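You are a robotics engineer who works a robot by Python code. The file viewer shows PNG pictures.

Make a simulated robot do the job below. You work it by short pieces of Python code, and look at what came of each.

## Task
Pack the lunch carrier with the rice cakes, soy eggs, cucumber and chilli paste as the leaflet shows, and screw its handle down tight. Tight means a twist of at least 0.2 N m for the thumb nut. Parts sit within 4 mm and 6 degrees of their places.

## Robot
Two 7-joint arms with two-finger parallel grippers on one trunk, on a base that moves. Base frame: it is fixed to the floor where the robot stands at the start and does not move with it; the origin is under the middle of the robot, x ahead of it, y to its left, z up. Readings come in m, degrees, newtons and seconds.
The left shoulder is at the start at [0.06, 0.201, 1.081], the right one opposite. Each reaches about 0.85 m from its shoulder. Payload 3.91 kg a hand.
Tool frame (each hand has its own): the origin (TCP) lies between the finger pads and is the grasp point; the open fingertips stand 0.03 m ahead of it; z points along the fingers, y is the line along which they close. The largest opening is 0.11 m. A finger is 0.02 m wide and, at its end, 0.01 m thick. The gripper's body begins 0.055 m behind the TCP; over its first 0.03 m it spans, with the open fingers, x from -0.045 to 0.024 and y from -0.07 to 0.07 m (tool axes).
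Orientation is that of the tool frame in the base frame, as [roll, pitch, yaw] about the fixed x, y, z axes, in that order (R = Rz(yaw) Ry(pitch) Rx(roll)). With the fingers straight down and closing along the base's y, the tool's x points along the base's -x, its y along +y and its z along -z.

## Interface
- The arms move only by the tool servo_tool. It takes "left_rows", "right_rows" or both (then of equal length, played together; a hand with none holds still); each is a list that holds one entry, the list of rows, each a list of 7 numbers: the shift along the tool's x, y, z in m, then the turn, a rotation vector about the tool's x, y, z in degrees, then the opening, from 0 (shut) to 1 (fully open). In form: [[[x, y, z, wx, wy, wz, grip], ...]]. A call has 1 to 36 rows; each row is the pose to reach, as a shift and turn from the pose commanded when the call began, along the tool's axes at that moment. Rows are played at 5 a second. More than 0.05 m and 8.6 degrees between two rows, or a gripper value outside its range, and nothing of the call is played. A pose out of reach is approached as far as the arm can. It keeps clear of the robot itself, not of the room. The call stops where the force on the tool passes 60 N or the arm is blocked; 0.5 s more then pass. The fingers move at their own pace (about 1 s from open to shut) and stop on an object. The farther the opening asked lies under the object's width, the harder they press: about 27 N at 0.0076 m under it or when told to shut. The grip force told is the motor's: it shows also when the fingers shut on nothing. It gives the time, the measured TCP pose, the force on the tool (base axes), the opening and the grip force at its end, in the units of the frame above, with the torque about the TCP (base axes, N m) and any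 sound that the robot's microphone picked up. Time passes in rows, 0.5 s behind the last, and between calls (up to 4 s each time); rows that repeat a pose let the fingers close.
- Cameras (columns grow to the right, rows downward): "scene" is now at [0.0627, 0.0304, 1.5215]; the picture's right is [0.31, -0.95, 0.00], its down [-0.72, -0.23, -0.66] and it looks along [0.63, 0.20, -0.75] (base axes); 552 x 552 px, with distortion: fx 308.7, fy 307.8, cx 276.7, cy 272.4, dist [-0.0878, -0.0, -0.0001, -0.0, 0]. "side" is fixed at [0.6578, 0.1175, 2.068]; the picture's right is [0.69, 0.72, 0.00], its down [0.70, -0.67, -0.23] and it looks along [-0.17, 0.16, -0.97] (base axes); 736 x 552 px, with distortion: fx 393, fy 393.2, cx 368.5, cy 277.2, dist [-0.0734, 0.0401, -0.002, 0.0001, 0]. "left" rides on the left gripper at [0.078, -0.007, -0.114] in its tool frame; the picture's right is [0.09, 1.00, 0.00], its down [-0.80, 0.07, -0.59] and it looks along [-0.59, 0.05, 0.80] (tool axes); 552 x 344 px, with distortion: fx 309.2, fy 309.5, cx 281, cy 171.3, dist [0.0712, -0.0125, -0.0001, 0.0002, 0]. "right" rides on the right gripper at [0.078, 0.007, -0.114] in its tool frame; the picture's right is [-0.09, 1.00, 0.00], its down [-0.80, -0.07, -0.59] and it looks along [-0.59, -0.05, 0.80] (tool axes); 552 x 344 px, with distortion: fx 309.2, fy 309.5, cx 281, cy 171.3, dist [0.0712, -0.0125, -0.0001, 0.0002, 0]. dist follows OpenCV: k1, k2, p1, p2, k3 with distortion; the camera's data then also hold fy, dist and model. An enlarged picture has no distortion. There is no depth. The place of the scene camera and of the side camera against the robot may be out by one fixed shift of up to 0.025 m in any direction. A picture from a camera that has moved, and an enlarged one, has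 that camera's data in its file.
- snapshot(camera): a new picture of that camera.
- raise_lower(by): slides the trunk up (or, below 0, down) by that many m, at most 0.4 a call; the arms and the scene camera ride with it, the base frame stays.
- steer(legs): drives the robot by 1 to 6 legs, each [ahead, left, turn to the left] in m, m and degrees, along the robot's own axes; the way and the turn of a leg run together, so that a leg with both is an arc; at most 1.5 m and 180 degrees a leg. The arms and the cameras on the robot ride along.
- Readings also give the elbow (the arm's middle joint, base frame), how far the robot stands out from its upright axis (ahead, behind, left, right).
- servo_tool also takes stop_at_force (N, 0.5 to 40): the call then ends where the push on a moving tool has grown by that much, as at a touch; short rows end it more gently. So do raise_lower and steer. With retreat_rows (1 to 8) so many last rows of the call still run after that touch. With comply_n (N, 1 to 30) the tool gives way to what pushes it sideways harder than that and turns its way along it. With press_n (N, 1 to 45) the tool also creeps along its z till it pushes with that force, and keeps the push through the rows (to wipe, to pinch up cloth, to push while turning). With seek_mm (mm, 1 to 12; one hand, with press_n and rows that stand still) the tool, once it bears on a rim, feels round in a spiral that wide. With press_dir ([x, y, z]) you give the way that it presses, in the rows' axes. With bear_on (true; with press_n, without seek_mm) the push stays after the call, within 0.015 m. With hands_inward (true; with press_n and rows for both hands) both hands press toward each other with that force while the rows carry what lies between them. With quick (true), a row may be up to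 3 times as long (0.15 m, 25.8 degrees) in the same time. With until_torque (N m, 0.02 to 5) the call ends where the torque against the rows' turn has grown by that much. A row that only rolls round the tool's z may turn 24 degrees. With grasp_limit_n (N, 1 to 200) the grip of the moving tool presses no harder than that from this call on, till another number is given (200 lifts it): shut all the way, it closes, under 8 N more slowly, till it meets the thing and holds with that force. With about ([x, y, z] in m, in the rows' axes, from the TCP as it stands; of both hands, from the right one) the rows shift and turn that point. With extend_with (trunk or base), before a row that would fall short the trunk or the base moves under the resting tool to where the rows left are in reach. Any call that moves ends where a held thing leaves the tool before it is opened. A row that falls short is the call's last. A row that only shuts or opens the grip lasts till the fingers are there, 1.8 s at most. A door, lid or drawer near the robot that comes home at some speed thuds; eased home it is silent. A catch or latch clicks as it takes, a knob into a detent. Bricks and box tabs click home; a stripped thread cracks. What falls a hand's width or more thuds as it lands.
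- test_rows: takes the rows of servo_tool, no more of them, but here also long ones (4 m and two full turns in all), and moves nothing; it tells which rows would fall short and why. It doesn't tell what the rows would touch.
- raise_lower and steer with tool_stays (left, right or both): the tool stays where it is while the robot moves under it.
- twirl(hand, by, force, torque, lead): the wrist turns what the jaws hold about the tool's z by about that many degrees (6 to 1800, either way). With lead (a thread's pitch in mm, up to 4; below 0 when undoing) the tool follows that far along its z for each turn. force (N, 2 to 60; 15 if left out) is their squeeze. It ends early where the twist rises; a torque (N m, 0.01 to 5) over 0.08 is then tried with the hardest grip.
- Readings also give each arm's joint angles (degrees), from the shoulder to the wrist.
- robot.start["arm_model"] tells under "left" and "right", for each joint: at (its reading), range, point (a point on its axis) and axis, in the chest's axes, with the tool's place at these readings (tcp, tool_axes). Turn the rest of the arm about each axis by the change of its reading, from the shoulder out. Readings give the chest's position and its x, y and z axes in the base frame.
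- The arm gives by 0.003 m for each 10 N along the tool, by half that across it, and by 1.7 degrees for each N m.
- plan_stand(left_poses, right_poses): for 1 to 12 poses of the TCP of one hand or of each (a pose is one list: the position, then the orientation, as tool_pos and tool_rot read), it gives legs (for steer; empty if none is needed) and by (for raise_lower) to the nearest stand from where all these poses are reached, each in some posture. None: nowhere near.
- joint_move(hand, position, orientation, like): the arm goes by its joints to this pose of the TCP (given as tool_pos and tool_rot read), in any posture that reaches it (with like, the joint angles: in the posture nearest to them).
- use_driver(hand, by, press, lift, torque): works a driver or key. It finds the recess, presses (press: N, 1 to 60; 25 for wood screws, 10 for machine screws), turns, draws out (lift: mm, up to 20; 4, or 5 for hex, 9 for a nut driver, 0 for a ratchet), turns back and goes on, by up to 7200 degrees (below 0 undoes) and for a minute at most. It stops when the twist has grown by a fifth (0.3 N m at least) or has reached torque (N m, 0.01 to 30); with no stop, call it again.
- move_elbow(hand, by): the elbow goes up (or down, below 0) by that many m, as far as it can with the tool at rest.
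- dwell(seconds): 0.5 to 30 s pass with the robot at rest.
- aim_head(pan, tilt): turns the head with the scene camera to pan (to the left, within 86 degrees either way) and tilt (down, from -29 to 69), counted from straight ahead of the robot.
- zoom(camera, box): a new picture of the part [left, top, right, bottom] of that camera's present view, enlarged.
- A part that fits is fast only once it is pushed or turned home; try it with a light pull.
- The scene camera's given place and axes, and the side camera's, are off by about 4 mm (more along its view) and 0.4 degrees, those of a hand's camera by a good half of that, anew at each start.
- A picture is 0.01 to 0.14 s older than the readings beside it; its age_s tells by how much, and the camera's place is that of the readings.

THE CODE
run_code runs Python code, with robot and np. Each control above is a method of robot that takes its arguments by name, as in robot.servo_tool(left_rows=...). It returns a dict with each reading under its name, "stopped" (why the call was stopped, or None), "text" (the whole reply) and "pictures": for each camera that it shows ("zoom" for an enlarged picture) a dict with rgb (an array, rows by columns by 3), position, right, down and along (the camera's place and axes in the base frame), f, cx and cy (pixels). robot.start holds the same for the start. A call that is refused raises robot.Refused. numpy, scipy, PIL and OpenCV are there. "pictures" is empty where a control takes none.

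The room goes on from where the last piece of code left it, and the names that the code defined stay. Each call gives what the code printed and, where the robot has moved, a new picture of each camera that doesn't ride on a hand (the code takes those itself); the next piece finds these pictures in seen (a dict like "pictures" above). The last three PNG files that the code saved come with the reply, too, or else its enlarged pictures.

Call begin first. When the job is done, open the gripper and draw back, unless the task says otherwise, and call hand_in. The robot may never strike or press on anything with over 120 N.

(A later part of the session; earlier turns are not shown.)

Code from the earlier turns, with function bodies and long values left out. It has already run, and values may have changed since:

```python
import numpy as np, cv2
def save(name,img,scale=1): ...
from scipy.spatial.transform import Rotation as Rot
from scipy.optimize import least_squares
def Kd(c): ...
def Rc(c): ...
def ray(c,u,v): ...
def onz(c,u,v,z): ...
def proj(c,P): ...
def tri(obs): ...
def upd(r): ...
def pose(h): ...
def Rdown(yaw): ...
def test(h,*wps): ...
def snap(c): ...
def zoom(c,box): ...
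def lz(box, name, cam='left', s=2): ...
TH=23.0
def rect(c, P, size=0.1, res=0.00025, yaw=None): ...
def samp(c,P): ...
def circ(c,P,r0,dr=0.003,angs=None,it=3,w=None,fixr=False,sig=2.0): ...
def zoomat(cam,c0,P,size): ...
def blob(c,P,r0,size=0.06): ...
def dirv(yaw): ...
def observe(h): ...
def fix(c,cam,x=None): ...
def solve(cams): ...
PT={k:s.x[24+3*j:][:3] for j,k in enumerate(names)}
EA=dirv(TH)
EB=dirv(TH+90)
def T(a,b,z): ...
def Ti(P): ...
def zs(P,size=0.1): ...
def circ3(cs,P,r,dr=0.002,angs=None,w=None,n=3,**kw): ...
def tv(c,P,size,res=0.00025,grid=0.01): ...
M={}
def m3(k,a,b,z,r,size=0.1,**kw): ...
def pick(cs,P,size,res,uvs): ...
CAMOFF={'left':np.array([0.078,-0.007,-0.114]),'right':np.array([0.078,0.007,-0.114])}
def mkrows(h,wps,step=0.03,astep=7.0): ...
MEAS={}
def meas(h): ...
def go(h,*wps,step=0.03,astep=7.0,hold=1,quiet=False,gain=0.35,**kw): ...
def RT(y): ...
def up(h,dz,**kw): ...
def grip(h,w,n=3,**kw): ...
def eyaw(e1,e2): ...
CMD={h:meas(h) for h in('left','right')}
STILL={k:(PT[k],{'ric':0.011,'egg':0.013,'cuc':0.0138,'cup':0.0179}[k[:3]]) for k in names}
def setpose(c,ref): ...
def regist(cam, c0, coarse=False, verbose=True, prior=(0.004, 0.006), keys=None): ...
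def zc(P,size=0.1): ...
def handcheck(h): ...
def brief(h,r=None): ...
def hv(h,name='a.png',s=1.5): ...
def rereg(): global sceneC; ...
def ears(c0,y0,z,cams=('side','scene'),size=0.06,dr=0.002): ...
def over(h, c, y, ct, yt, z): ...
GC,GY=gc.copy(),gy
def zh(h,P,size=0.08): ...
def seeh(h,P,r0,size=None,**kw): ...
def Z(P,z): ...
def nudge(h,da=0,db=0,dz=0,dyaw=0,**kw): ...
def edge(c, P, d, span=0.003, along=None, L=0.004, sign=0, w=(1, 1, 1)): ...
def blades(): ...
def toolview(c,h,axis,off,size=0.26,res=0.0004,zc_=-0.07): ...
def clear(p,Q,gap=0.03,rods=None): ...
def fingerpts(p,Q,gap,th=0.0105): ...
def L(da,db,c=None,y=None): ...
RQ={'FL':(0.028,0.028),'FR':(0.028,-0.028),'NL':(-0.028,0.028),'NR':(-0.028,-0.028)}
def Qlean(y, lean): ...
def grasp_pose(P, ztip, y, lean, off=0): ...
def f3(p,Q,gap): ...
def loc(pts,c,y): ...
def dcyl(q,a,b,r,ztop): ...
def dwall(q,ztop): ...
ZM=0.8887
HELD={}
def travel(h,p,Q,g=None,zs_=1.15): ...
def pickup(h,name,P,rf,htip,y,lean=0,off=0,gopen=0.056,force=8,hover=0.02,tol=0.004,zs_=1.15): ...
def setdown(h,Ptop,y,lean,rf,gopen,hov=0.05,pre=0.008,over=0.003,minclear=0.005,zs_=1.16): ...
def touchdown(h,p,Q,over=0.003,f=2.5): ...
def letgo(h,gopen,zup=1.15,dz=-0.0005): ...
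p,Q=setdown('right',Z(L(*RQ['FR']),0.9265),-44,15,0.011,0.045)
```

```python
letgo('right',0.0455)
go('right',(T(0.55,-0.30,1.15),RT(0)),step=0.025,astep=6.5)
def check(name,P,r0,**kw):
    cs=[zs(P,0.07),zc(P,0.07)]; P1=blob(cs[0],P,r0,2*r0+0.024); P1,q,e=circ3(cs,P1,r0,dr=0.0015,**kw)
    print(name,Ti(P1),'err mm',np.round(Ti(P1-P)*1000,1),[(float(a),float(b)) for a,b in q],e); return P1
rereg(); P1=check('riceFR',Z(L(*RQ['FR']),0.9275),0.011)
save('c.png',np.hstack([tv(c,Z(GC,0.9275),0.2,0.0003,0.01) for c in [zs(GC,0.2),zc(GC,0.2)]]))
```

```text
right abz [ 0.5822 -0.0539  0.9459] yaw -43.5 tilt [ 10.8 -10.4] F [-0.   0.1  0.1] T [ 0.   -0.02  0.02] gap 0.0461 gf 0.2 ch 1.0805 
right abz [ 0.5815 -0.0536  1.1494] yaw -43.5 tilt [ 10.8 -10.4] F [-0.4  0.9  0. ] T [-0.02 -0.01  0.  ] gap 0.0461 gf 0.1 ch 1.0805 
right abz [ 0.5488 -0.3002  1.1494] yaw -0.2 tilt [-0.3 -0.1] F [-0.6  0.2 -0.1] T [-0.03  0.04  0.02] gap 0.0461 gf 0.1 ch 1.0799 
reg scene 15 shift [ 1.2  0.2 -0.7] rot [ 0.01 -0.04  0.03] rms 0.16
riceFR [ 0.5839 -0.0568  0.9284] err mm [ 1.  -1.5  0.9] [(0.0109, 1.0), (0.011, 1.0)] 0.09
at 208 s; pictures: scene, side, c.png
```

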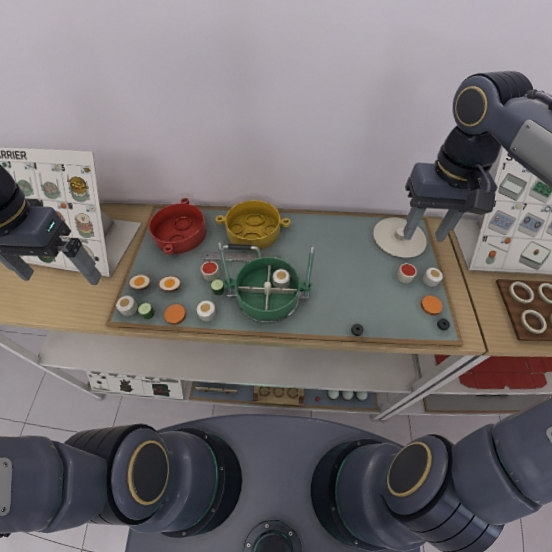

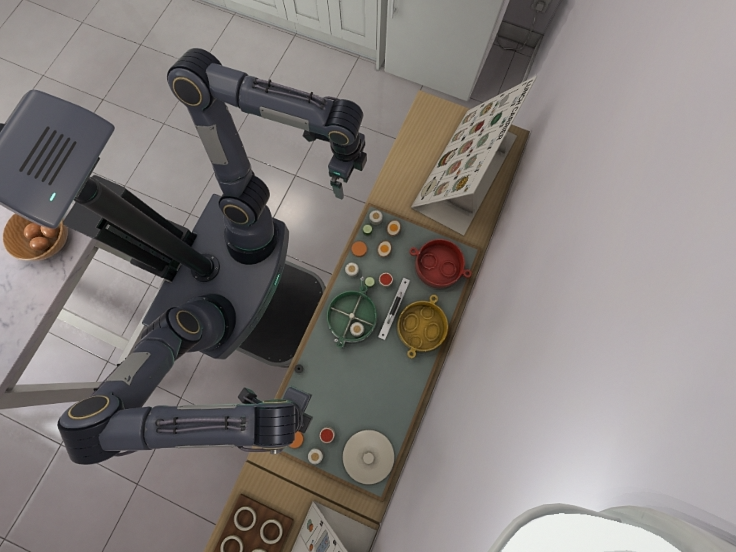

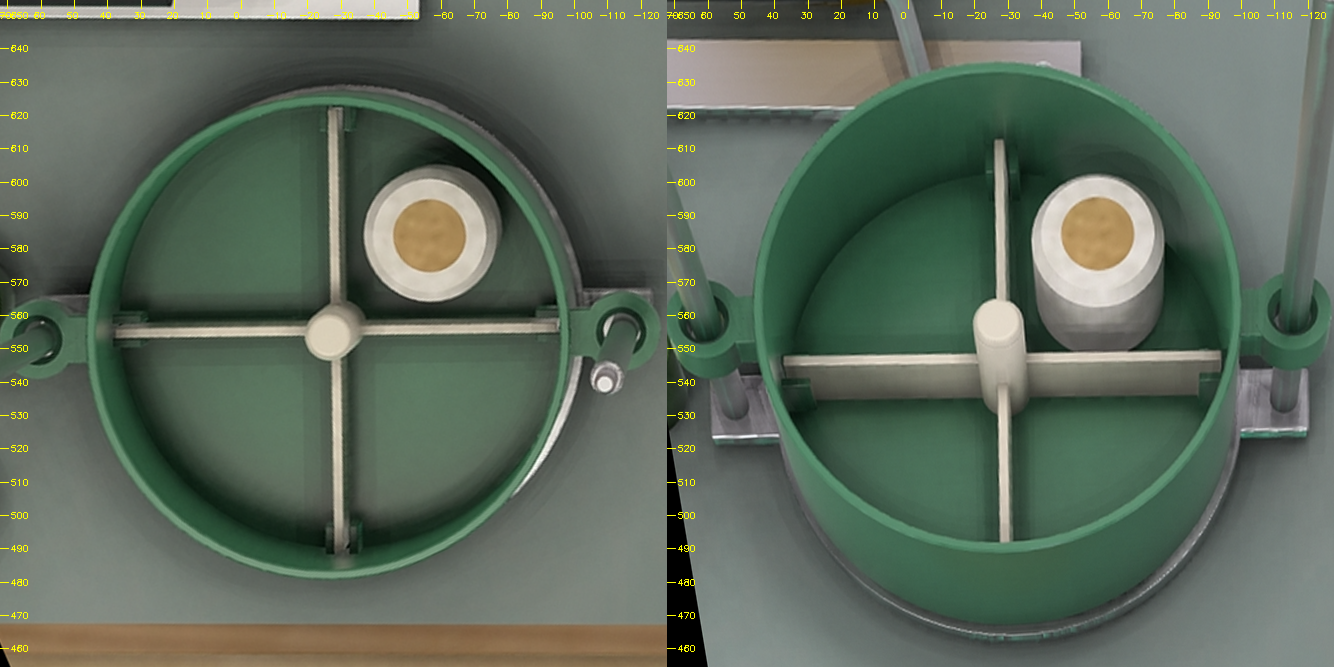

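```python
RQ={'FL':(0.0283,0.0283),'FR':(0.0283,-0.0283),'NL':(-0.0283,0.0283),'NR':(-0.0283,-0.0283)}
pickup('right','riceD',PT['riceD'],0.011,0.0165,40,-15,-0.004)
```

```text
rod clearance (0.2369, 'body')
right abz [ 0.6218 -0.4219  0.9653] yaw 39.8 tilt [-11.2  -9.7] F [-0.1 -0.4 -0.2] T [-0.02 -0.01  0.01] gap 0.0559 gf 0.1 ch 1.0801 
  hand sees [ 0.6177 -0.4235  0.9172] d [-0.7  0.3] r 0.0109 q 1.00
right abz [ 0.6216 -0.4219  0.9351] yaw 40.2 tilt [-11.2  -9.7] F [-0.2 -0.4 -0.3] T [-0.   -0.01  0.  ] gap 0.0559 gf 0.0 ch 1.0801 
  hand sees [ 0.6179 -0.4252  0.9172] d [-0.5 -1.4] r 0.0109 q 1.00
right abz [ 0.6212 -0.422   0.9351] yaw 40.3 tilt [-11.2  -9.7] F [-0.   0.2  0. ] T [-0.03  0.03  0.01] gap 0.039 gf 6.9 ch 1.0801 
right abz [ 0.6214 -0.422   0.9658] yaw 40.3 tilt [-11.2  -9.7] F [-0.3  0.3  0.3] T [-0.01  0.01  0.  ] gap 0.039 gf 6.9 ch 1.0801 
  hand sees [ 0.6181 -0.4241  0.9472] d [-0.3 -0.3] r 0.0110 q 1.00
  in hand [-0.0007 -0.0002  0.0186] ideal [-0.001   0.0003  0.0183]
at 219 s; pictures: scene, side, a.png
```

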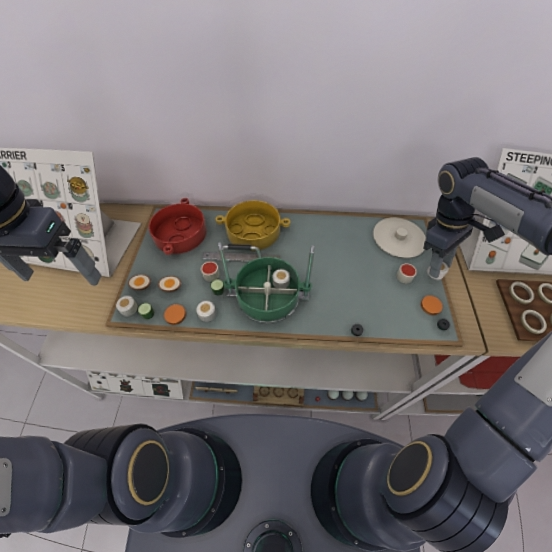

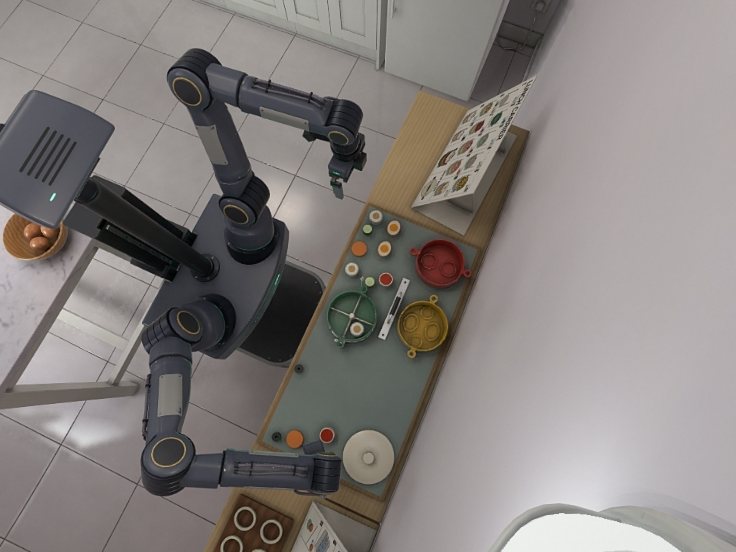

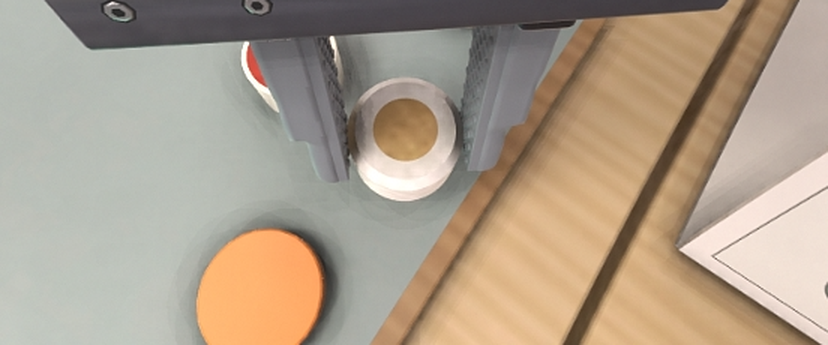

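```python
Pt=Z(L(*RQ['NR']),0.928)
p,Q=setdown('right',Pt,46,-15,0.011,0.045)
rereg(); P1=check('held',Pt+[0,0,0.008],0.011)
hv('right'); save('b.png',zc(Z(GC,0.96),0.24)['rgb'],1.5)
```

```text
rod clearance (0.014, 'body')
right abz [ 0.5301 -0.0534  0.995 ] yaw 46.0 tilt [-10.4 -10.7] F [-0.6 -0.2  0.1] T [ 0.   -0.02  0.  ] gap 0.039 gf 6.9 ch 1.0811 
right abz [ 0.5293 -0.0513  0.9541] yaw 46.0 tilt [-10.4 -10.7] F [ 0.1 -0.2 -0.2] T [-0.01  0.    0.02] gap 0.039 gf 6.6 ch 1.0815 
  hand sees [ 0.5267 -0.0538  0.936 ] d [0.1 2.6] r 0.0109 q 1.00
reg scene 13 shift [-2.2  0.1  0.2] rot [ 0.05  0.1  -0.04] rms 0.16
held [ 0.5319 -0.0588  0.9345] err mm [ 5.3 -2.5 -1.5] [(0.0109, 0.63), (0.0113, 0.62)] 0.0
at 236 s; pictures: scene, side, a.png, b.png
```

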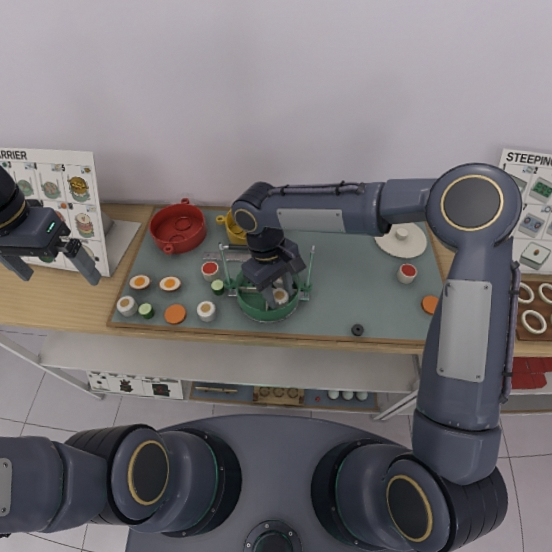

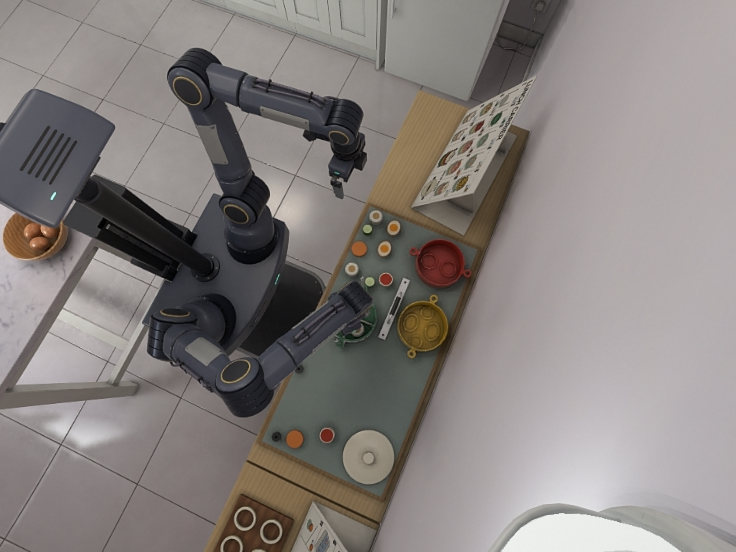

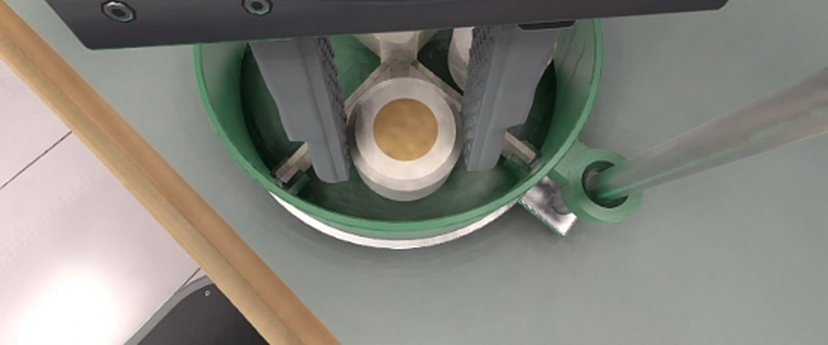

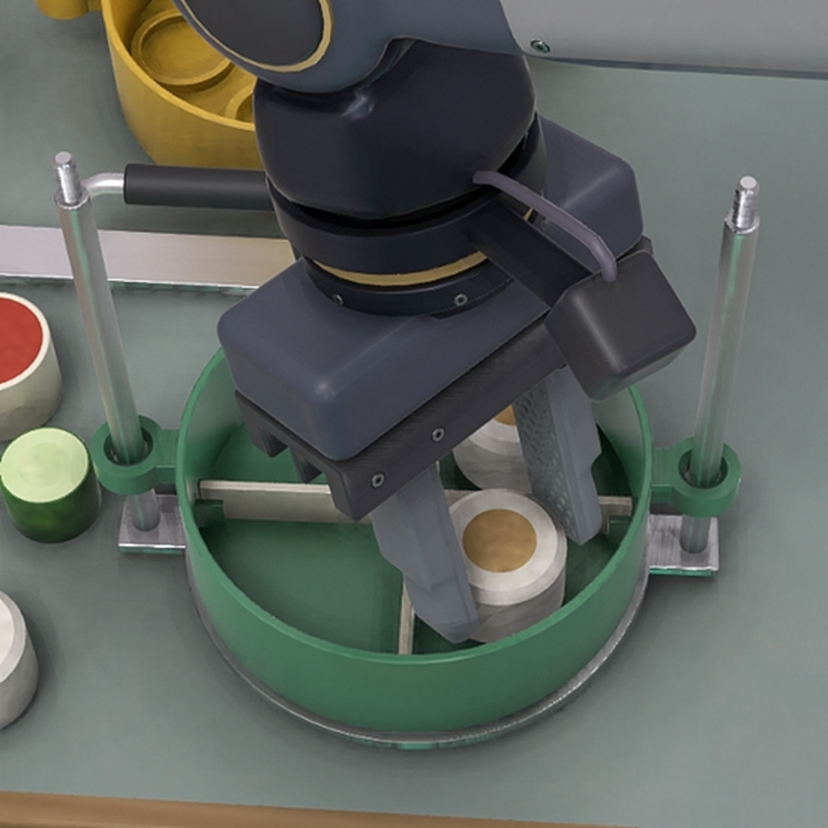

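```python
def check2(h,P,r0):
    out=[]
    for nm,c in(('scene',zc(P,0.07)),('hand',zh(h,P,0.07)),('side',zs(P,0.07))):
        P1,r,e,fr=circ(c,blob(c,P,r0,2*r0+0.016),r0,0.0015)
        if fr>0.85 and abs(r-r0)<0.0006: out.append(P1-P); print('  ',nm,np.round(Ti(P1-P)[:2]*1000,1),end='')
    print(); return np.mean(out,0)
d=check2('right',Pt+[0,0,0.008],0.011)
p2=Z(CMD['right'][0]-0.7*d,p[2])
go('right',(p2+[0,0,0.006],CMD['right'][1]),gain=0,hold=2); d=check2('right',Pt+[0,0,0.006],0.011)
touchdown('right',p2,CMD['right'][1]); check2('right',Pt+[0,0,0.001],0.011)
letgo('right',0.0455)
go('right',(T(0.50,-0.33,1.15),RT(0)),step=0.025,astep=6.5)
rereg(); P1=check('riceNR',Pt,0.011)
save('c.png',np.hstack([tv(c,Z(GC,0.9275),0.2,0.0003,0.01) for c in [zs(GC,0.2),zc(GC,0.2)]]))
```

```text
scene [0.3 1.8]   hand [0.1 2.6]
right abz [ 0.5296 -0.0534  0.9522] yaw 46.0 tilt [-10.4 -10.7] F [-0.1  0.3 -0.6] T [-0.04 -0.    0.01] gap 0.039 gf 7.0 ch 1.0815 
   scene [0.4 0.3]   hand [ 0.6 -0.3]
right abz [ 0.5295 -0.054   0.9465] yaw 46.0 tilt [-10.4 -10.7] F [0.4 0.  0.4] T [-0.01  0.03 -0.03] gap 0.039 gf 7.2 ch 1.0815 STOP stopped in row 8 (right hand): the force on the tool changed by as much as was asked; the commanded pose now lies on the row's line, as far along as the tool got
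  rest 0.3 mm above plan touched
   scene [-0.   0.4]   hand [ 0.3 -1.2]
right abz [ 0.5288 -0.0544  0.9456] yaw 45.9 tilt [-10.  -10.7] F [0.1 0.  0.6] T [0.02 0.01 0.02] gap 0.0451 gf 0.0 ch 1.0815 
right abz [ 0.5278 -0.0539  1.1501] yaw 46.0 tilt [ -9.9 -10.7] F [ 0.3 -0.  -0.3] T [ 0.02 -0.03 -0.05] gap 0.0451 gf 0.1 ch 1.0814 
right abz [ 0.4991 -0.3314  1.1487] yaw 0.0 tilt [0.  0.3] F [ 0.2  0.5 -0.1] T [ 0.03 -0.    0.03] gap 0.0451 gf 0.0 ch 1.0798 
reg scene 15 shift [ 1.7  0.4 -0.3] rot [-0.02 -0.07  0.02] rms 0.17
riceNR [ 0.527  -0.0562  0.9283] err mm [0.4 0.2 0.3] [(0.0109, 1.0), (0.011, 1.0)] 0.0
at 248 s; pictures: scene, side, c.png
```

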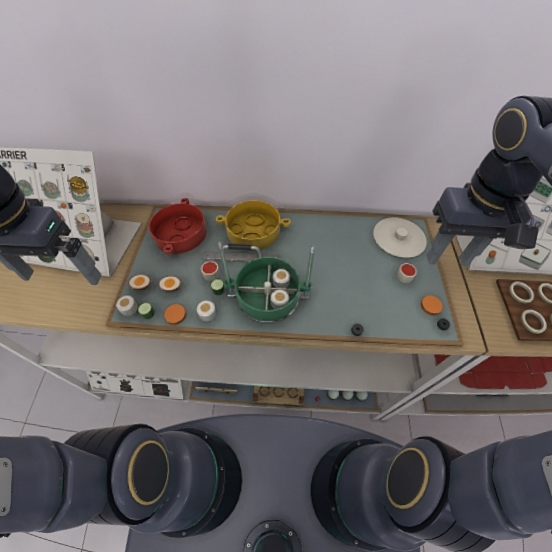

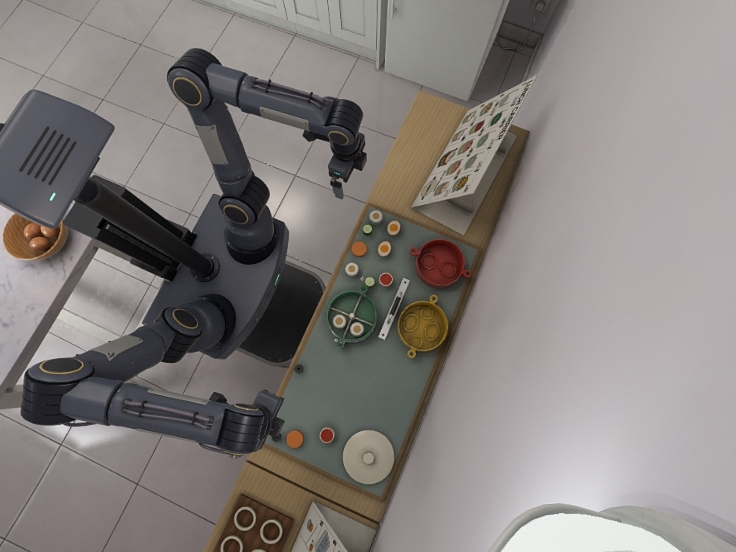

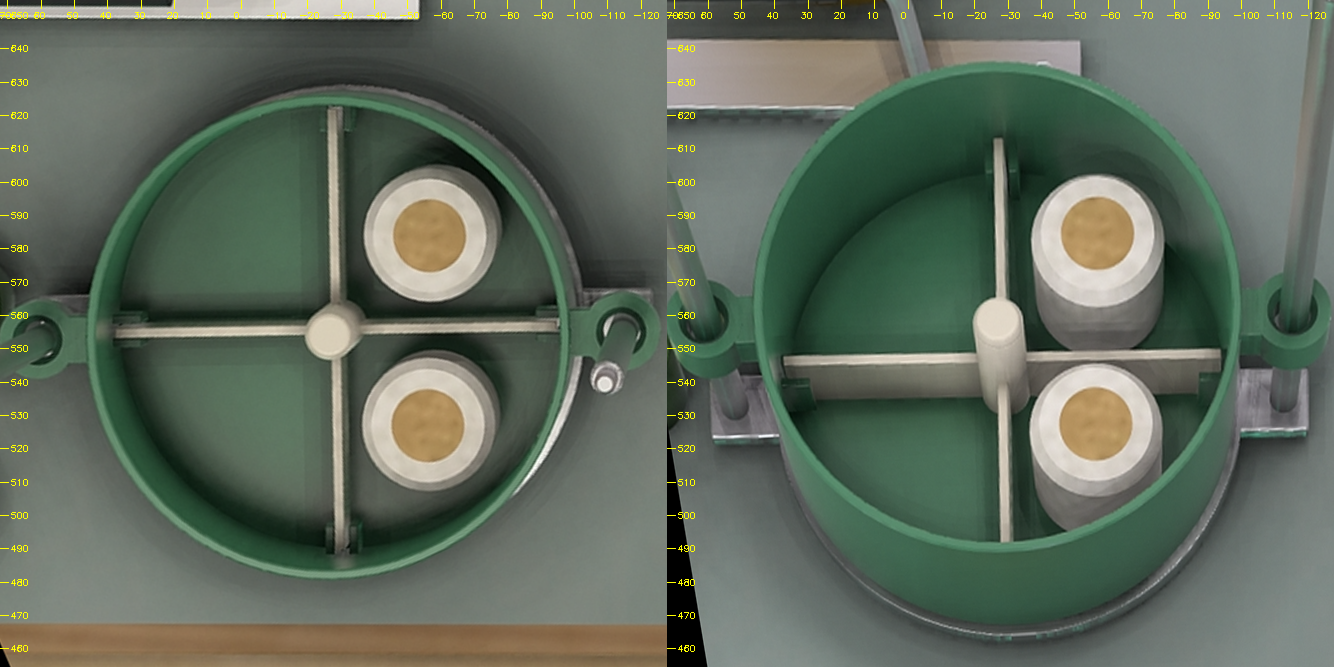

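```python
def corner(c,P,sa,sb,span=0.003):
    # mat lies toward (sa*EA, sb*EB) from the corner; edge = mat(grey-green) to wood(red-blue rises)
    P=np.array(P,float)
    for it in range(2):
        o1=[edge(c,P+sb*t*EB,-sa*EA,span,along=EB,L=0.003,sign=1,w=(1,-0.5,-0.5)) for t in(0.006,0.012,0.018)]
        o2=[edge(c,P+sa*t*EA,-sb*EB,span,along=EA,L=0.003,sign=1,w=(1,-0.5,-0.5)) for t in(0.006,0.012,0.018)]
        P=P-sa*EA*np.median(o1)-sb*EB*np.median(o2)
    return P,max(np.ptp(o1),np.ptp(o2))
CORN={}
for nm,a,b,sa,sb in(('c1',0.830,0.3246,-1,-1),('c2',0.461,0.3246,1,-1),('c3',0.829,-0.455,-1,1),('c4',0.460,-0.455,1,1)):
    P=T(a,b,ZM); P1,e1=corner(zs(P,0.08),P,sa,sb,0.006); P2,e2=corner(zc(P,0.08),P,sa,sb,0.006); print(nm,Ti(P1),e1,Ti(P2),e2); CORN[nm]=(P1,P2,sa,sb,e1,e2)
pickup('left','riceA',PT['riceA'],0.011,0.0165,40,15,0.004)
```

```text
c1 [0.8307 0.3247 0.8887] 0.0 [0.8304 0.325  0.8887] 0.0001999999999999988
c2 [0.4612 0.3251 0.8887] 4.99999999999997e-05 [0.4601 0.3246 0.8887] 4.99999999999997e-05
c3 [ 0.8297 -0.4546  0.8887] 4.99999999999997e-05 [ 0.8294 -0.4545  0.8887] 0.0001499999999999991
c4 [ 0.4597 -0.454   0.8887] 0.005399999999999967 [ 0.4594 -0.4535  0.8887] 0.0
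rod clearance (0.1616, 'body')
left abz [0.4938 0.2886 0.9683] yaw 39.9 tilt [11.4  9.4] F [ 0.   0.2 -0.1] T [ 0.01 -0.03 -0.04] gap 0.0562 gf 0.2 ch 1.0798 
  hand sees [0.4963 0.289  0.9172] d [ 0.5 -1.5] r 0.0108 q 1.00
left abz [0.4915 0.2887 0.9352] yaw 39.9 tilt [11.4  9.4] F [ 0.   0.1 -0.6] T [-0.   -0.03  0.05] gap 0.0562 gf 0.1 ch 1.0798 
  hand sees [0.4938 0.2885 0.9172] d [-2. -2.] r 0.0108 q 1.00
left abz [0.4922 0.2893 0.9349] yaw 40.1 tilt [11.2  9.4] F [-0.2 -0.1  0.6] T [-0.02 -0.04  0.02] gap 0.0384 gf 6.8 ch 1.0798 
left abz [0.4922 0.289  0.9643] yaw 40.1 tilt [11.2  9.4] F [-0.6  0.4 -0.5] T [-0.03 -0.01  0.  ] gap 0.0384 gf 6.3 ch 1.0798 
  hand sees [0.492  0.2887 0.9472] d [-3.7 -1.8] r 0.0107 q 1.00
  in hand [ 0.0047 -0.0004  0.017 ] ideal [ 0.0007 -0.0004  0.0184]
at 260 s; pictures: scene, side, a.png
```

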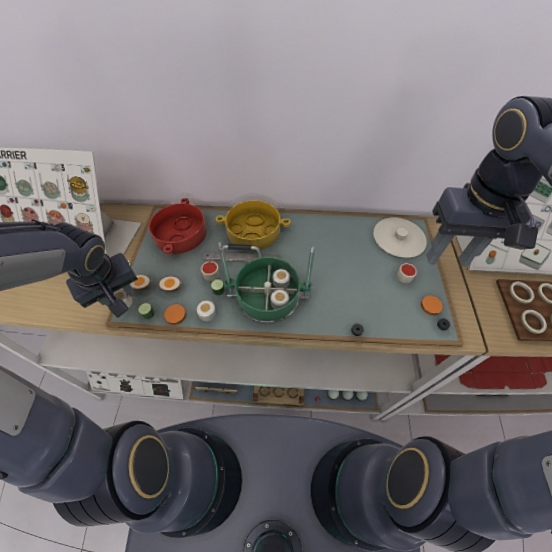

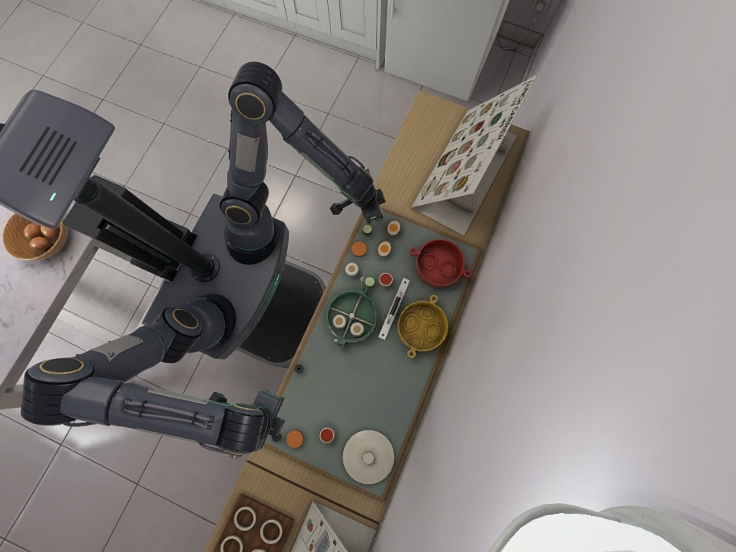

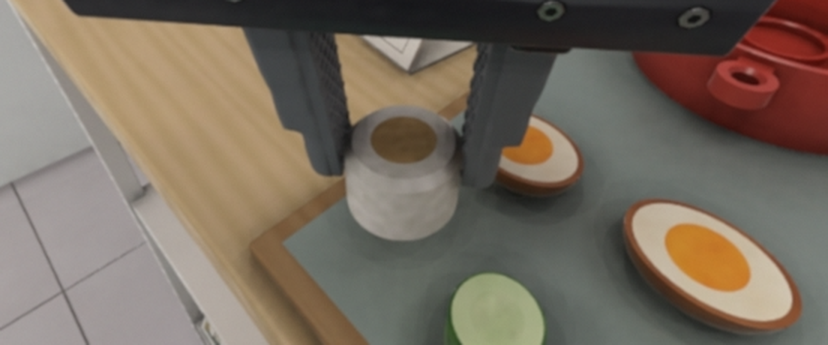

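```python
CORNP={k:((v[0]+v[1])/2 if k!='c4' else v[1]+T(0.0002,0,0),v[2],v[3]) for k,v in CORN.items()}
def regist(cam,c0,verbose=True,prior=(0.003,0.004)):
    o=[]
    for k,(P,r0) in STILL.items():
        cz=setpose(zoomat(cam,c0,P,0.08),c0)
        P1,r,e,fr=circ(cz,P,r0,0.0022)
        if fr>0.85 and abs(r-r0)<0.0005: o.append((k,cz,proj(cz,P1)[0],P))
    for k,(P,sa,sb) in CORNP.items():
        cz=setpose(zoomat(cam,c0,P,0.08),c0); P1,e=corner(cz,P,sa,sb,0.004)
        if e<0.0005 and np.linalg.norm(P1-P)<0.004: o.append((k,cz,proj(cz,P1)[0],P))
    def res(x):
        out=[]
        for k,c,uv,P in o:
            cc=fix(c,cam,x); w=ray(cc,*uv); v=P-cc['position']; e=(v-w*(v@w))@Rc(cc); out+=[e[0]*1000,e[1]*1000]
        return np.array(out+list(0.1*x[:3]/prior[0])+list(0.1*x[3:]/prior[1]))
    s=least_squares(res,np.zeros(6),loss='soft_l1',f_scale=0.2,x_scale=0.001)
    if verbose: print('reg',len(o),'shift',np.round(s.x[:3]*1000,1),'rms %.2f'%np.sqrt(np.mean(s.fun[:2*len(o)]**2)))
    return fix(c0,cam,s.x)
rereg()
P=PT['riceA']+[0,0,0.03]
cs=[zs(P,0.07),zc(P,0.07),zh('left',P,0.07)]
save('a.png',np.hstack([tv(c,P,0.07,0.00015,0.005) for c in cs]))
for k in('eggB','cucA','eggA'): seeh('left',*STILL[k])
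```

```text
reg 18 shift [-0.3 -0.6  0.5] rms 0.17
  hand sees [0.558  0.2048 0.9063] d [-2.7 -0.7] r 0.0128 q 1.00
  hand sees [0.4854 0.2413 0.9111] d [-2.  -1.2] r 0.0137 q 0.89
  hand sees [0.5583 0.2792 0.9063] d [-2.3 -1.3] r 0.0130 q 0.73
at 260 s; pictures: a.png
```

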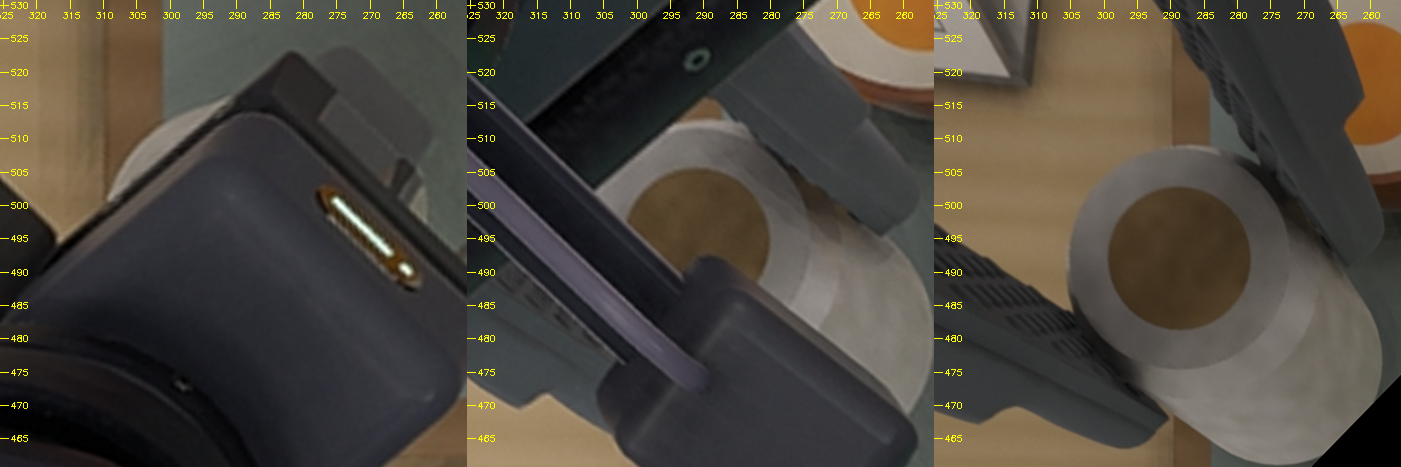

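```python
HELD['left']=np.array([0.0014,-0.0003,0.0182])
Pt=Z(L(*RQ['FL']),0.9283)
p,Q=setdown('left',Pt,46,15,0.011,0.045)
rereg(); d=check2('left',Pt+[0,0,0.008],0.011)
P=Pt+[0,0,0.008]
save('a.png',np.hstack([tv(c,P,0.09,0.0002,0.005) for c in [zs(P,0.09),zc(P,0.09),zh('left',P,0.09)]]))
hv('left','b.png')
```

```text
rod clearance (0.0117, 'body')
left abz [ 0.5804 -0.0017  0.9957] yaw 46.3 tilt [10.2 10.5] F [ 0.1  0.2 -0.2] T [-0.   -0.03  0.  ] gap 0.0384 gf 6.1 ch 1.0799 
left abz [ 0.5794 -0.0011  0.9547] yaw 45.7 tilt [10.4 10.4] F [ 0.2  0.  -0.6] T [-0.01  0.    0.01] gap 0.0384 gf 6.8 ch 1.0799 
  hand sees [0.5801 0.0017 0.9363] d [-2.4  0.7] r 0.0109 q 1.00
reg 14 shift [ 0.8 -0.4  0.2] rms 0.16
   hand [-2.4  0.7]
at 275 s; pictures: scene, side, a.png, b.png
```

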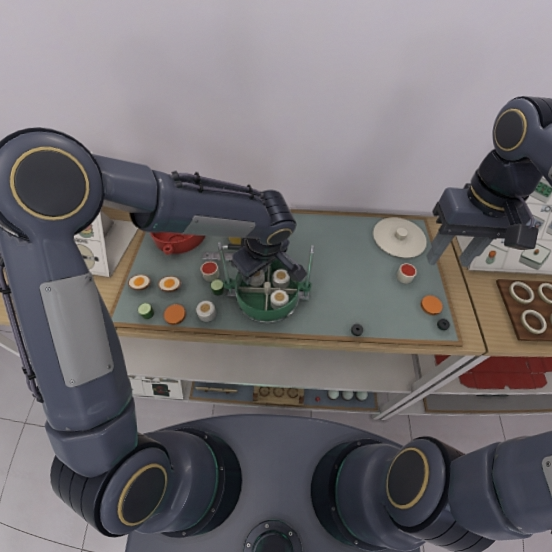

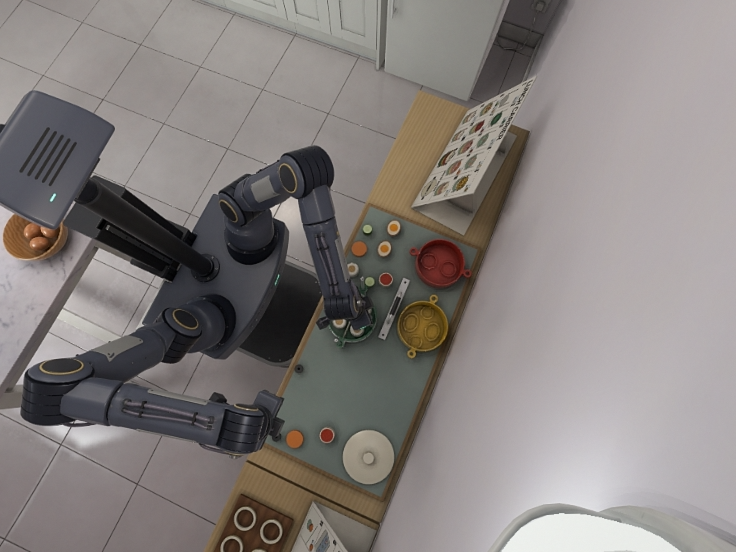

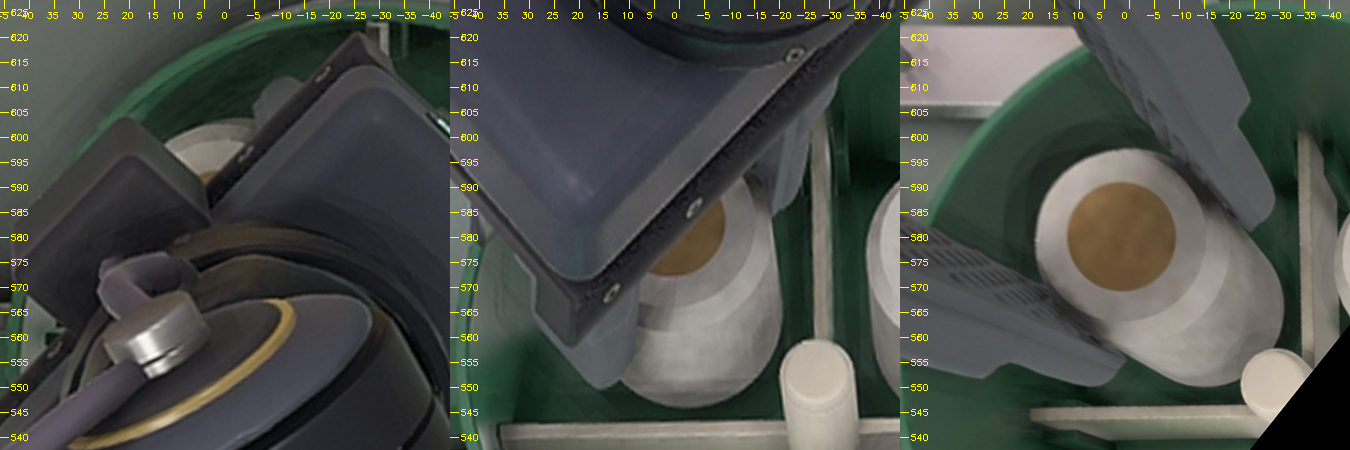

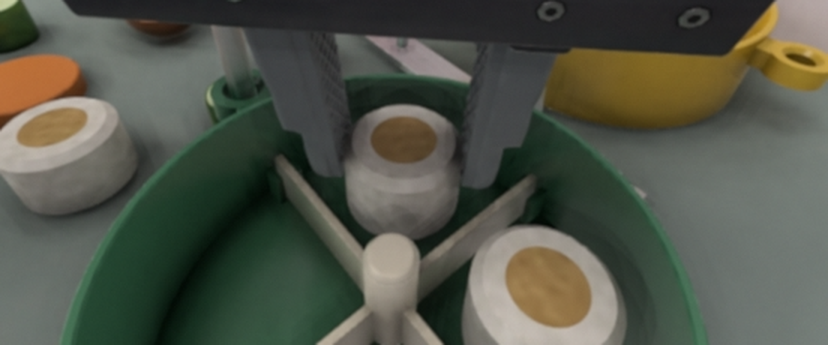

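```python
p2=Z(CMD['left'][0]+T(-0.0003,-0.0006,0),p[2])
touchdown('left',p2,CMD['left'][1])
letgo('left',0.0455)
go('left',(T(0.47,0.2,1.15),RT(46)),step=0.025,astep=6.5)
rereg(); P1=check('riceFL',Pt,0.011)
pickup('left','riceB',PT['riceB'],0.011,0.0165,46,-15,-0.004,tol=0.005)
```

```text
left abz [ 0.5795 -0.0018  0.9466] yaw 45.7 tilt [10.4 10.4] F [-0.5 -0.4 -0.4] T [0.01 0.01 0.  ] gap 0.0384 gf 6.4 ch 1.0799 STOP stopped in row 11 (left hand): the force on the tool changed by as much as was asked; the commanded pose now lies on the row's line, as far along as the tool got
  rest 0.4 mm above plan touched
left abz [ 0.58   -0.0016  0.9464] yaw 46.1 tilt [10.1 10.5] F [ 0.4 -0.2  1.7] T [-0.04 -0.01  0.  ] gap 0.0446 gf 0.1 ch 1.0799 
left abz [ 0.5789 -0.0036  1.1495] yaw 46.1 tilt [10.1 10.5] F [ 0.  -0.7  0.6] T [ 0.01  0.03 -0.02] gap 0.0455 gf 0.1 ch 1.0801 
left abz [0.4689 0.2009 1.1516] yaw 46.0 tilt [0.1 0.4] F [ 0.4  0.  -0.2] T [ 0.04 -0.02  0.01] gap 0.0455 gf 0.0 ch 1.0810 
reg 18 shift [-1.   0.5 -0.8] rms 0.17
riceFL [0.5826 0.0009 0.9287] err mm [ 0.1 -0.1  0.4] [(0.011, 1.0), (0.0109, 1.0)] 0.11
rod clearance (0.0122, 'body')
left abz [0.4983 0.1059 0.9666] yaw 45.9 tilt [-10.2 -10.5] F [-0.3  0.2 -0.3] T [ 0.01 -0.    0.02] gap 0.0555 gf 0.0 ch 1.0811 
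  hand sees [0.4945 0.1031 0.9172] d [-0.9 -1.4] r 0.0109 q 1.00
left abz [0.499  0.1071 0.9361] yaw 45.9 tilt [-10.2 -10.5] F [-0.5  0.1  0.5] T [-0.02  0.01  0.01] gap 0.0555 gf 0.1 ch 1.0811 
  hand sees [0.495  0.1027 0.9172] d [-0.4 -1.8] r 0.0110 q 1.00
left abz [0.499  0.1063 0.9361] yaw 46.1 tilt [-10.5 -10.8] F [-0.  -0.1  0.1] T [-0.   -0.01  0.01] gap 0.039 gf 7.1 ch 1.0811 
left abz [0.4987 0.1075 0.9659] yaw 46.1 tilt [-10.5 -10.8] F [-0.5 -0.2  0.1] T [-0.01 -0.01  0.03] gap 0.039 gf 6.6 ch 1.0811 
  hand sees [0.4947 0.1026 0.9472] d [-0.8 -1.8] r 0.0110 q 1.00
  in hand [ 0.001  -0.0004  0.0194] ideal [-0.0008  0.0002  0.0188]
at 297 s; pictures: scene, side, a.png
```

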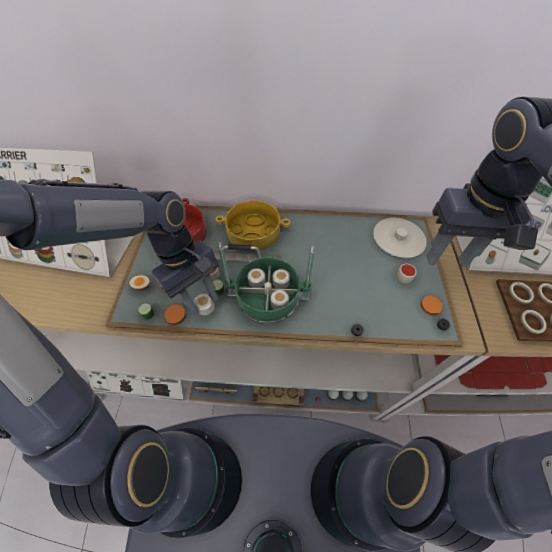

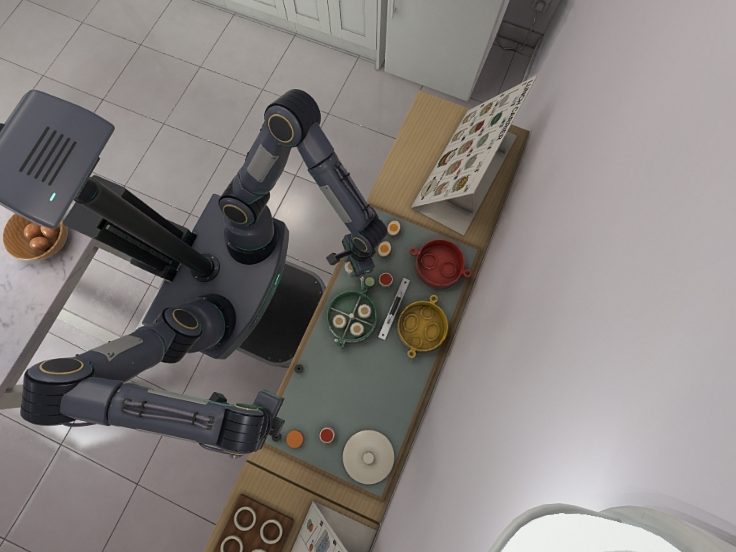

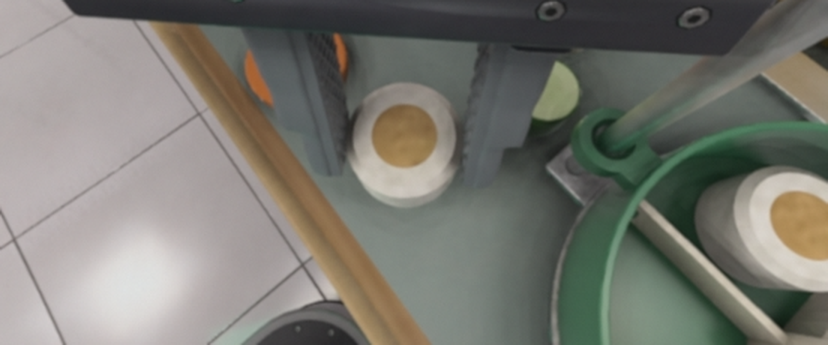

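```python
HELD['left']=np.array([-0.0006,-0.0002,0.0188])
Pt=Z(L(*RQ['NL']),0.9283)
p,Q=setdown('left',Pt,-44,-15,0.011,0.045)
rereg(); P=Pt+[0,0,0.008]; d=check2('left',P,0.011)
save('a.png',np.hstack([tv(c,P,0.09,0.0002,0.005) for c in [zs(P,0.09),zc(P,0.09),zh('left',P,0.09)]]))
hv('left','b.png'); print(Ti(Pt))
```

```text
rod clearance (0.0131, 'body')
left abz [ 0.5294 -0.0032  0.9968] yaw -44.0 tilt [-10.7  10.4] F [-0.7 -0.7 -0.9] T [-0.03 -0.02 -0.01] gap 0.039 gf 7.1 ch 1.0809 
left abz [ 0.5288 -0.0015  0.9551] yaw -44.2 tilt [-10.8  10.6] F [-0.   0.1 -0.5] T [-0.   -0.03  0.  ] gap 0.039 gf 7.1 ch 1.0809 
  hand sees [0.5253 0.003  0.9363] d [-0.6  2.8] r 0.0110 q 1.00
reg 13 shift [ 1.2 -0.4  0.9] rms 0.17
   scene [-0.3 -0.4]   hand [-0.6  2.8]
[0.5259 0.0002 0.9283]
at 313 s; pictures: scene, side, a.png, b.png
```

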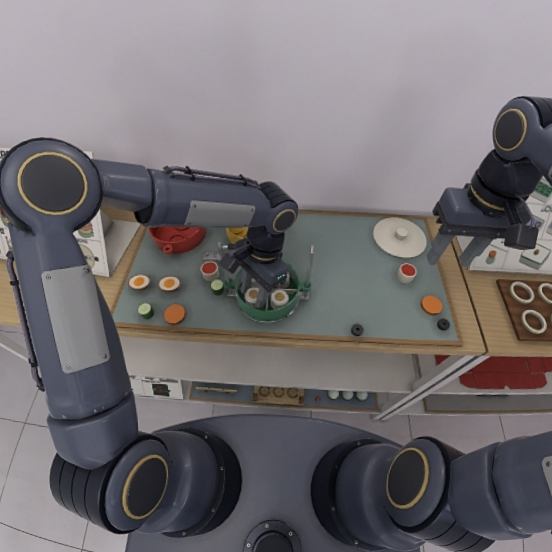

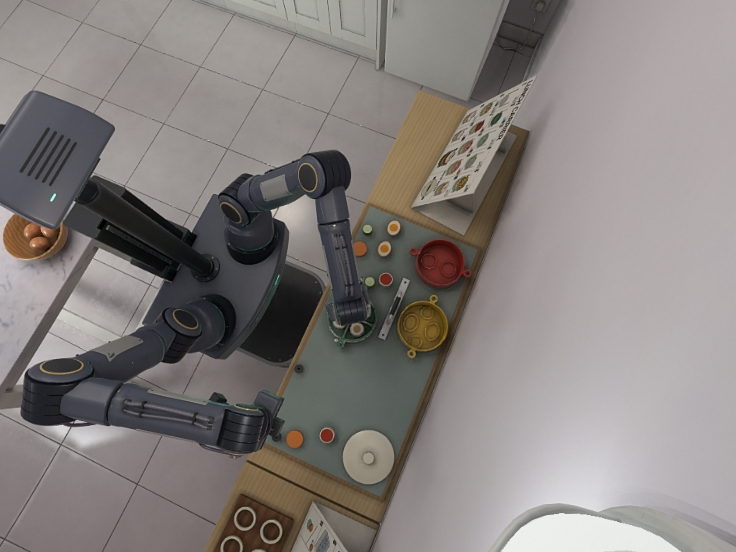

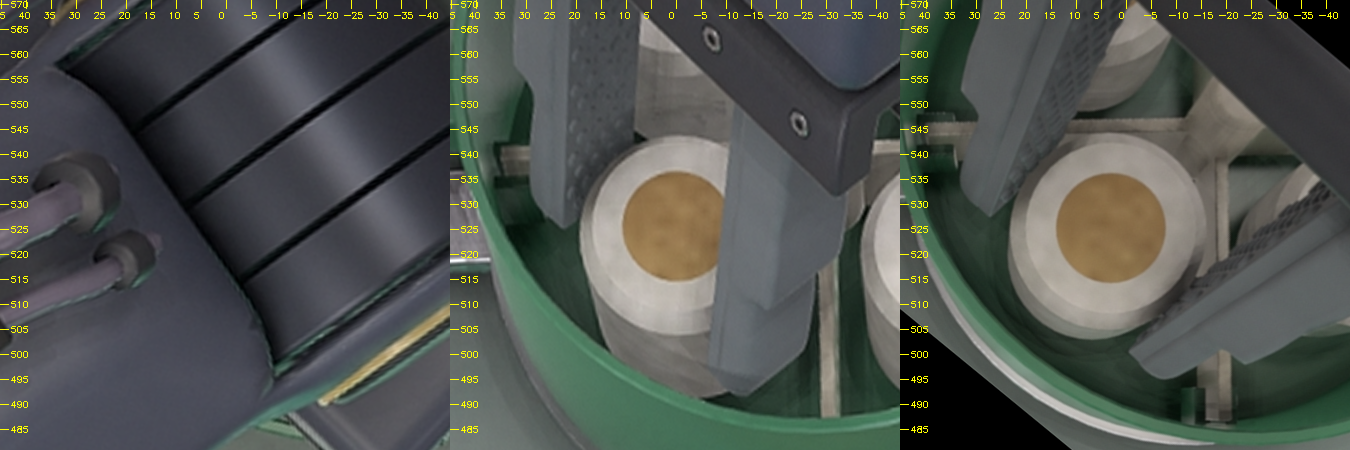

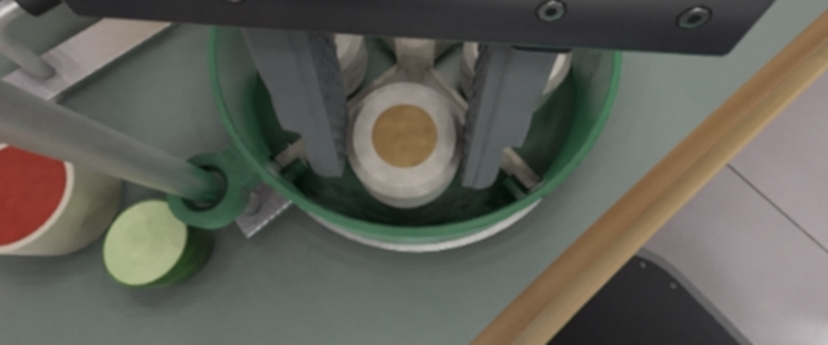

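```python
p2=Z(CMD['left'][0]+T(0.0,0.0002,0),p[2])
touchdown('left',p2,CMD['left'][1])
letgo('left',0.0455)
go('left',(T(0.45,0.25,1.15),RT(0)),step=0.025,astep=6.5)
rereg()
for k in RQ: check('rice'+k,Z(L(*RQ[k]),0.9283),0.011)
gc,gy,ee=ears(GC,GY,0.936)
m3('tipL',*Ti(M['tipL']),0.002,0.05,dr=0.0008);m3('tipR',*Ti(M['tipR']),0.002,0.05,dr=0.0008)
yc=(M['yE1']+M['yE2'])/2; yy=eyaw(M['yE1'],M['yE2']); yc,yy,_=ears(yc,yy,0.93)
save('c.png',np.hstack([tv(c,Z(GC,0.9275),0.2,0.0003,0.01) for c in [zs(GC,0.2),zc(GC,0.2)]]))
```

```text
left abz [ 0.5289 -0.0018  0.9467] yaw -44.3 tilt [-10.8  10.6] F [-0.5  0.2 -0.9] T [0.   0.01 0.05] gap 0.039 gf 6.6 ch 1.0809 STOP stopped in row 11 (left hand): the force on the tool changed by as much as was asked; the commanded pose now lies on the row's line, as far along as the tool got
  rest 0.1 mm above plan touched
left abz [ 0.5288 -0.0019  0.9462] yaw -44.1 tilt [-10.9  10.5] F [-0.2 -0.   1.6] T [-0.02 -0.    0.  ] gap 0.0456 gf 0.1 ch 1.0810 
left abz [ 0.5283 -0.0005  1.1497] yaw -44.2 tilt [-10.8  10.5] F [ 0.3  0.2 -0.2] T [ 0.03 -0.01  0.01] gap 0.0461 gf 0.1 ch 1.0810 
left abz [0.4489 0.2494 1.1504] yaw 0.2 tilt [ 0.1 -0.2] F [ 0.2 -0.4 -0.6] T [ 0.   -0.02 -0.07] gap 0.0461 gf 0.1 ch 1.0806 
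reg 18 shift [-1.   0.3 -0.7] rms 0.17
riceFL [0.5826 0.0009 0.9288] err mm [ 0.1 -0.1  0.5] [(0.011, 1.0), (0.011, 1.0)] 0.13
riceFR [ 0.5838 -0.0567  0.9286] err mm [ 0.6 -1.1  0.3] [(0.0109, 1.0), (0.011, 1.0)] 0.0
riceNL [ 0.5263 -0.0007  0.9284] err mm [ 0.4 -0.9  0.1] [(0.0109, 1.0), (0.011, 1.0)] 0.01
riceNR [ 0.527  -0.0562  0.9285] err mm [0.3 0.2 0.2] [(0.0109, 1.0), (0.011, 1.0)] 0.07
  ear [0.5532 0.0594 0.9362] [(0.0116, 0.86), (0.0116, 0.83)] 0.04
  ear [ 0.5564 -0.1144  0.9356] [(0.0121, 0.74), (0.0115, 0.84)] 0.09
 centre [ 0.5548 -0.0275  0.9359] yaw 1.04 span 0.1739 dz 0.0005
tipL [0.5525 0.059  1.071 ] [(np.float64(0.002), 1.0), (np.float64(0.002), 0.91)] 0.01
tipR [ 0.5549 -0.115   1.0708] [(np.float64(0.002), 1.0), (np.float64(0.002), 0.93)] 0.04
  ear [0.7556 0.1142 0.9299] [(0.0115, 0.96), (0.0115, 0.97)] 0.12
  ear [ 0.7549 -0.0598  0.9304] [(0.0118, 0.82), (0.0115, 0.92)] 0.2
 centre [0.7553 0.0272 0.9301] yaw -0.22 span 0.1740 dz -0.0006
at 325 s; pictures: scene, side, c.png
```

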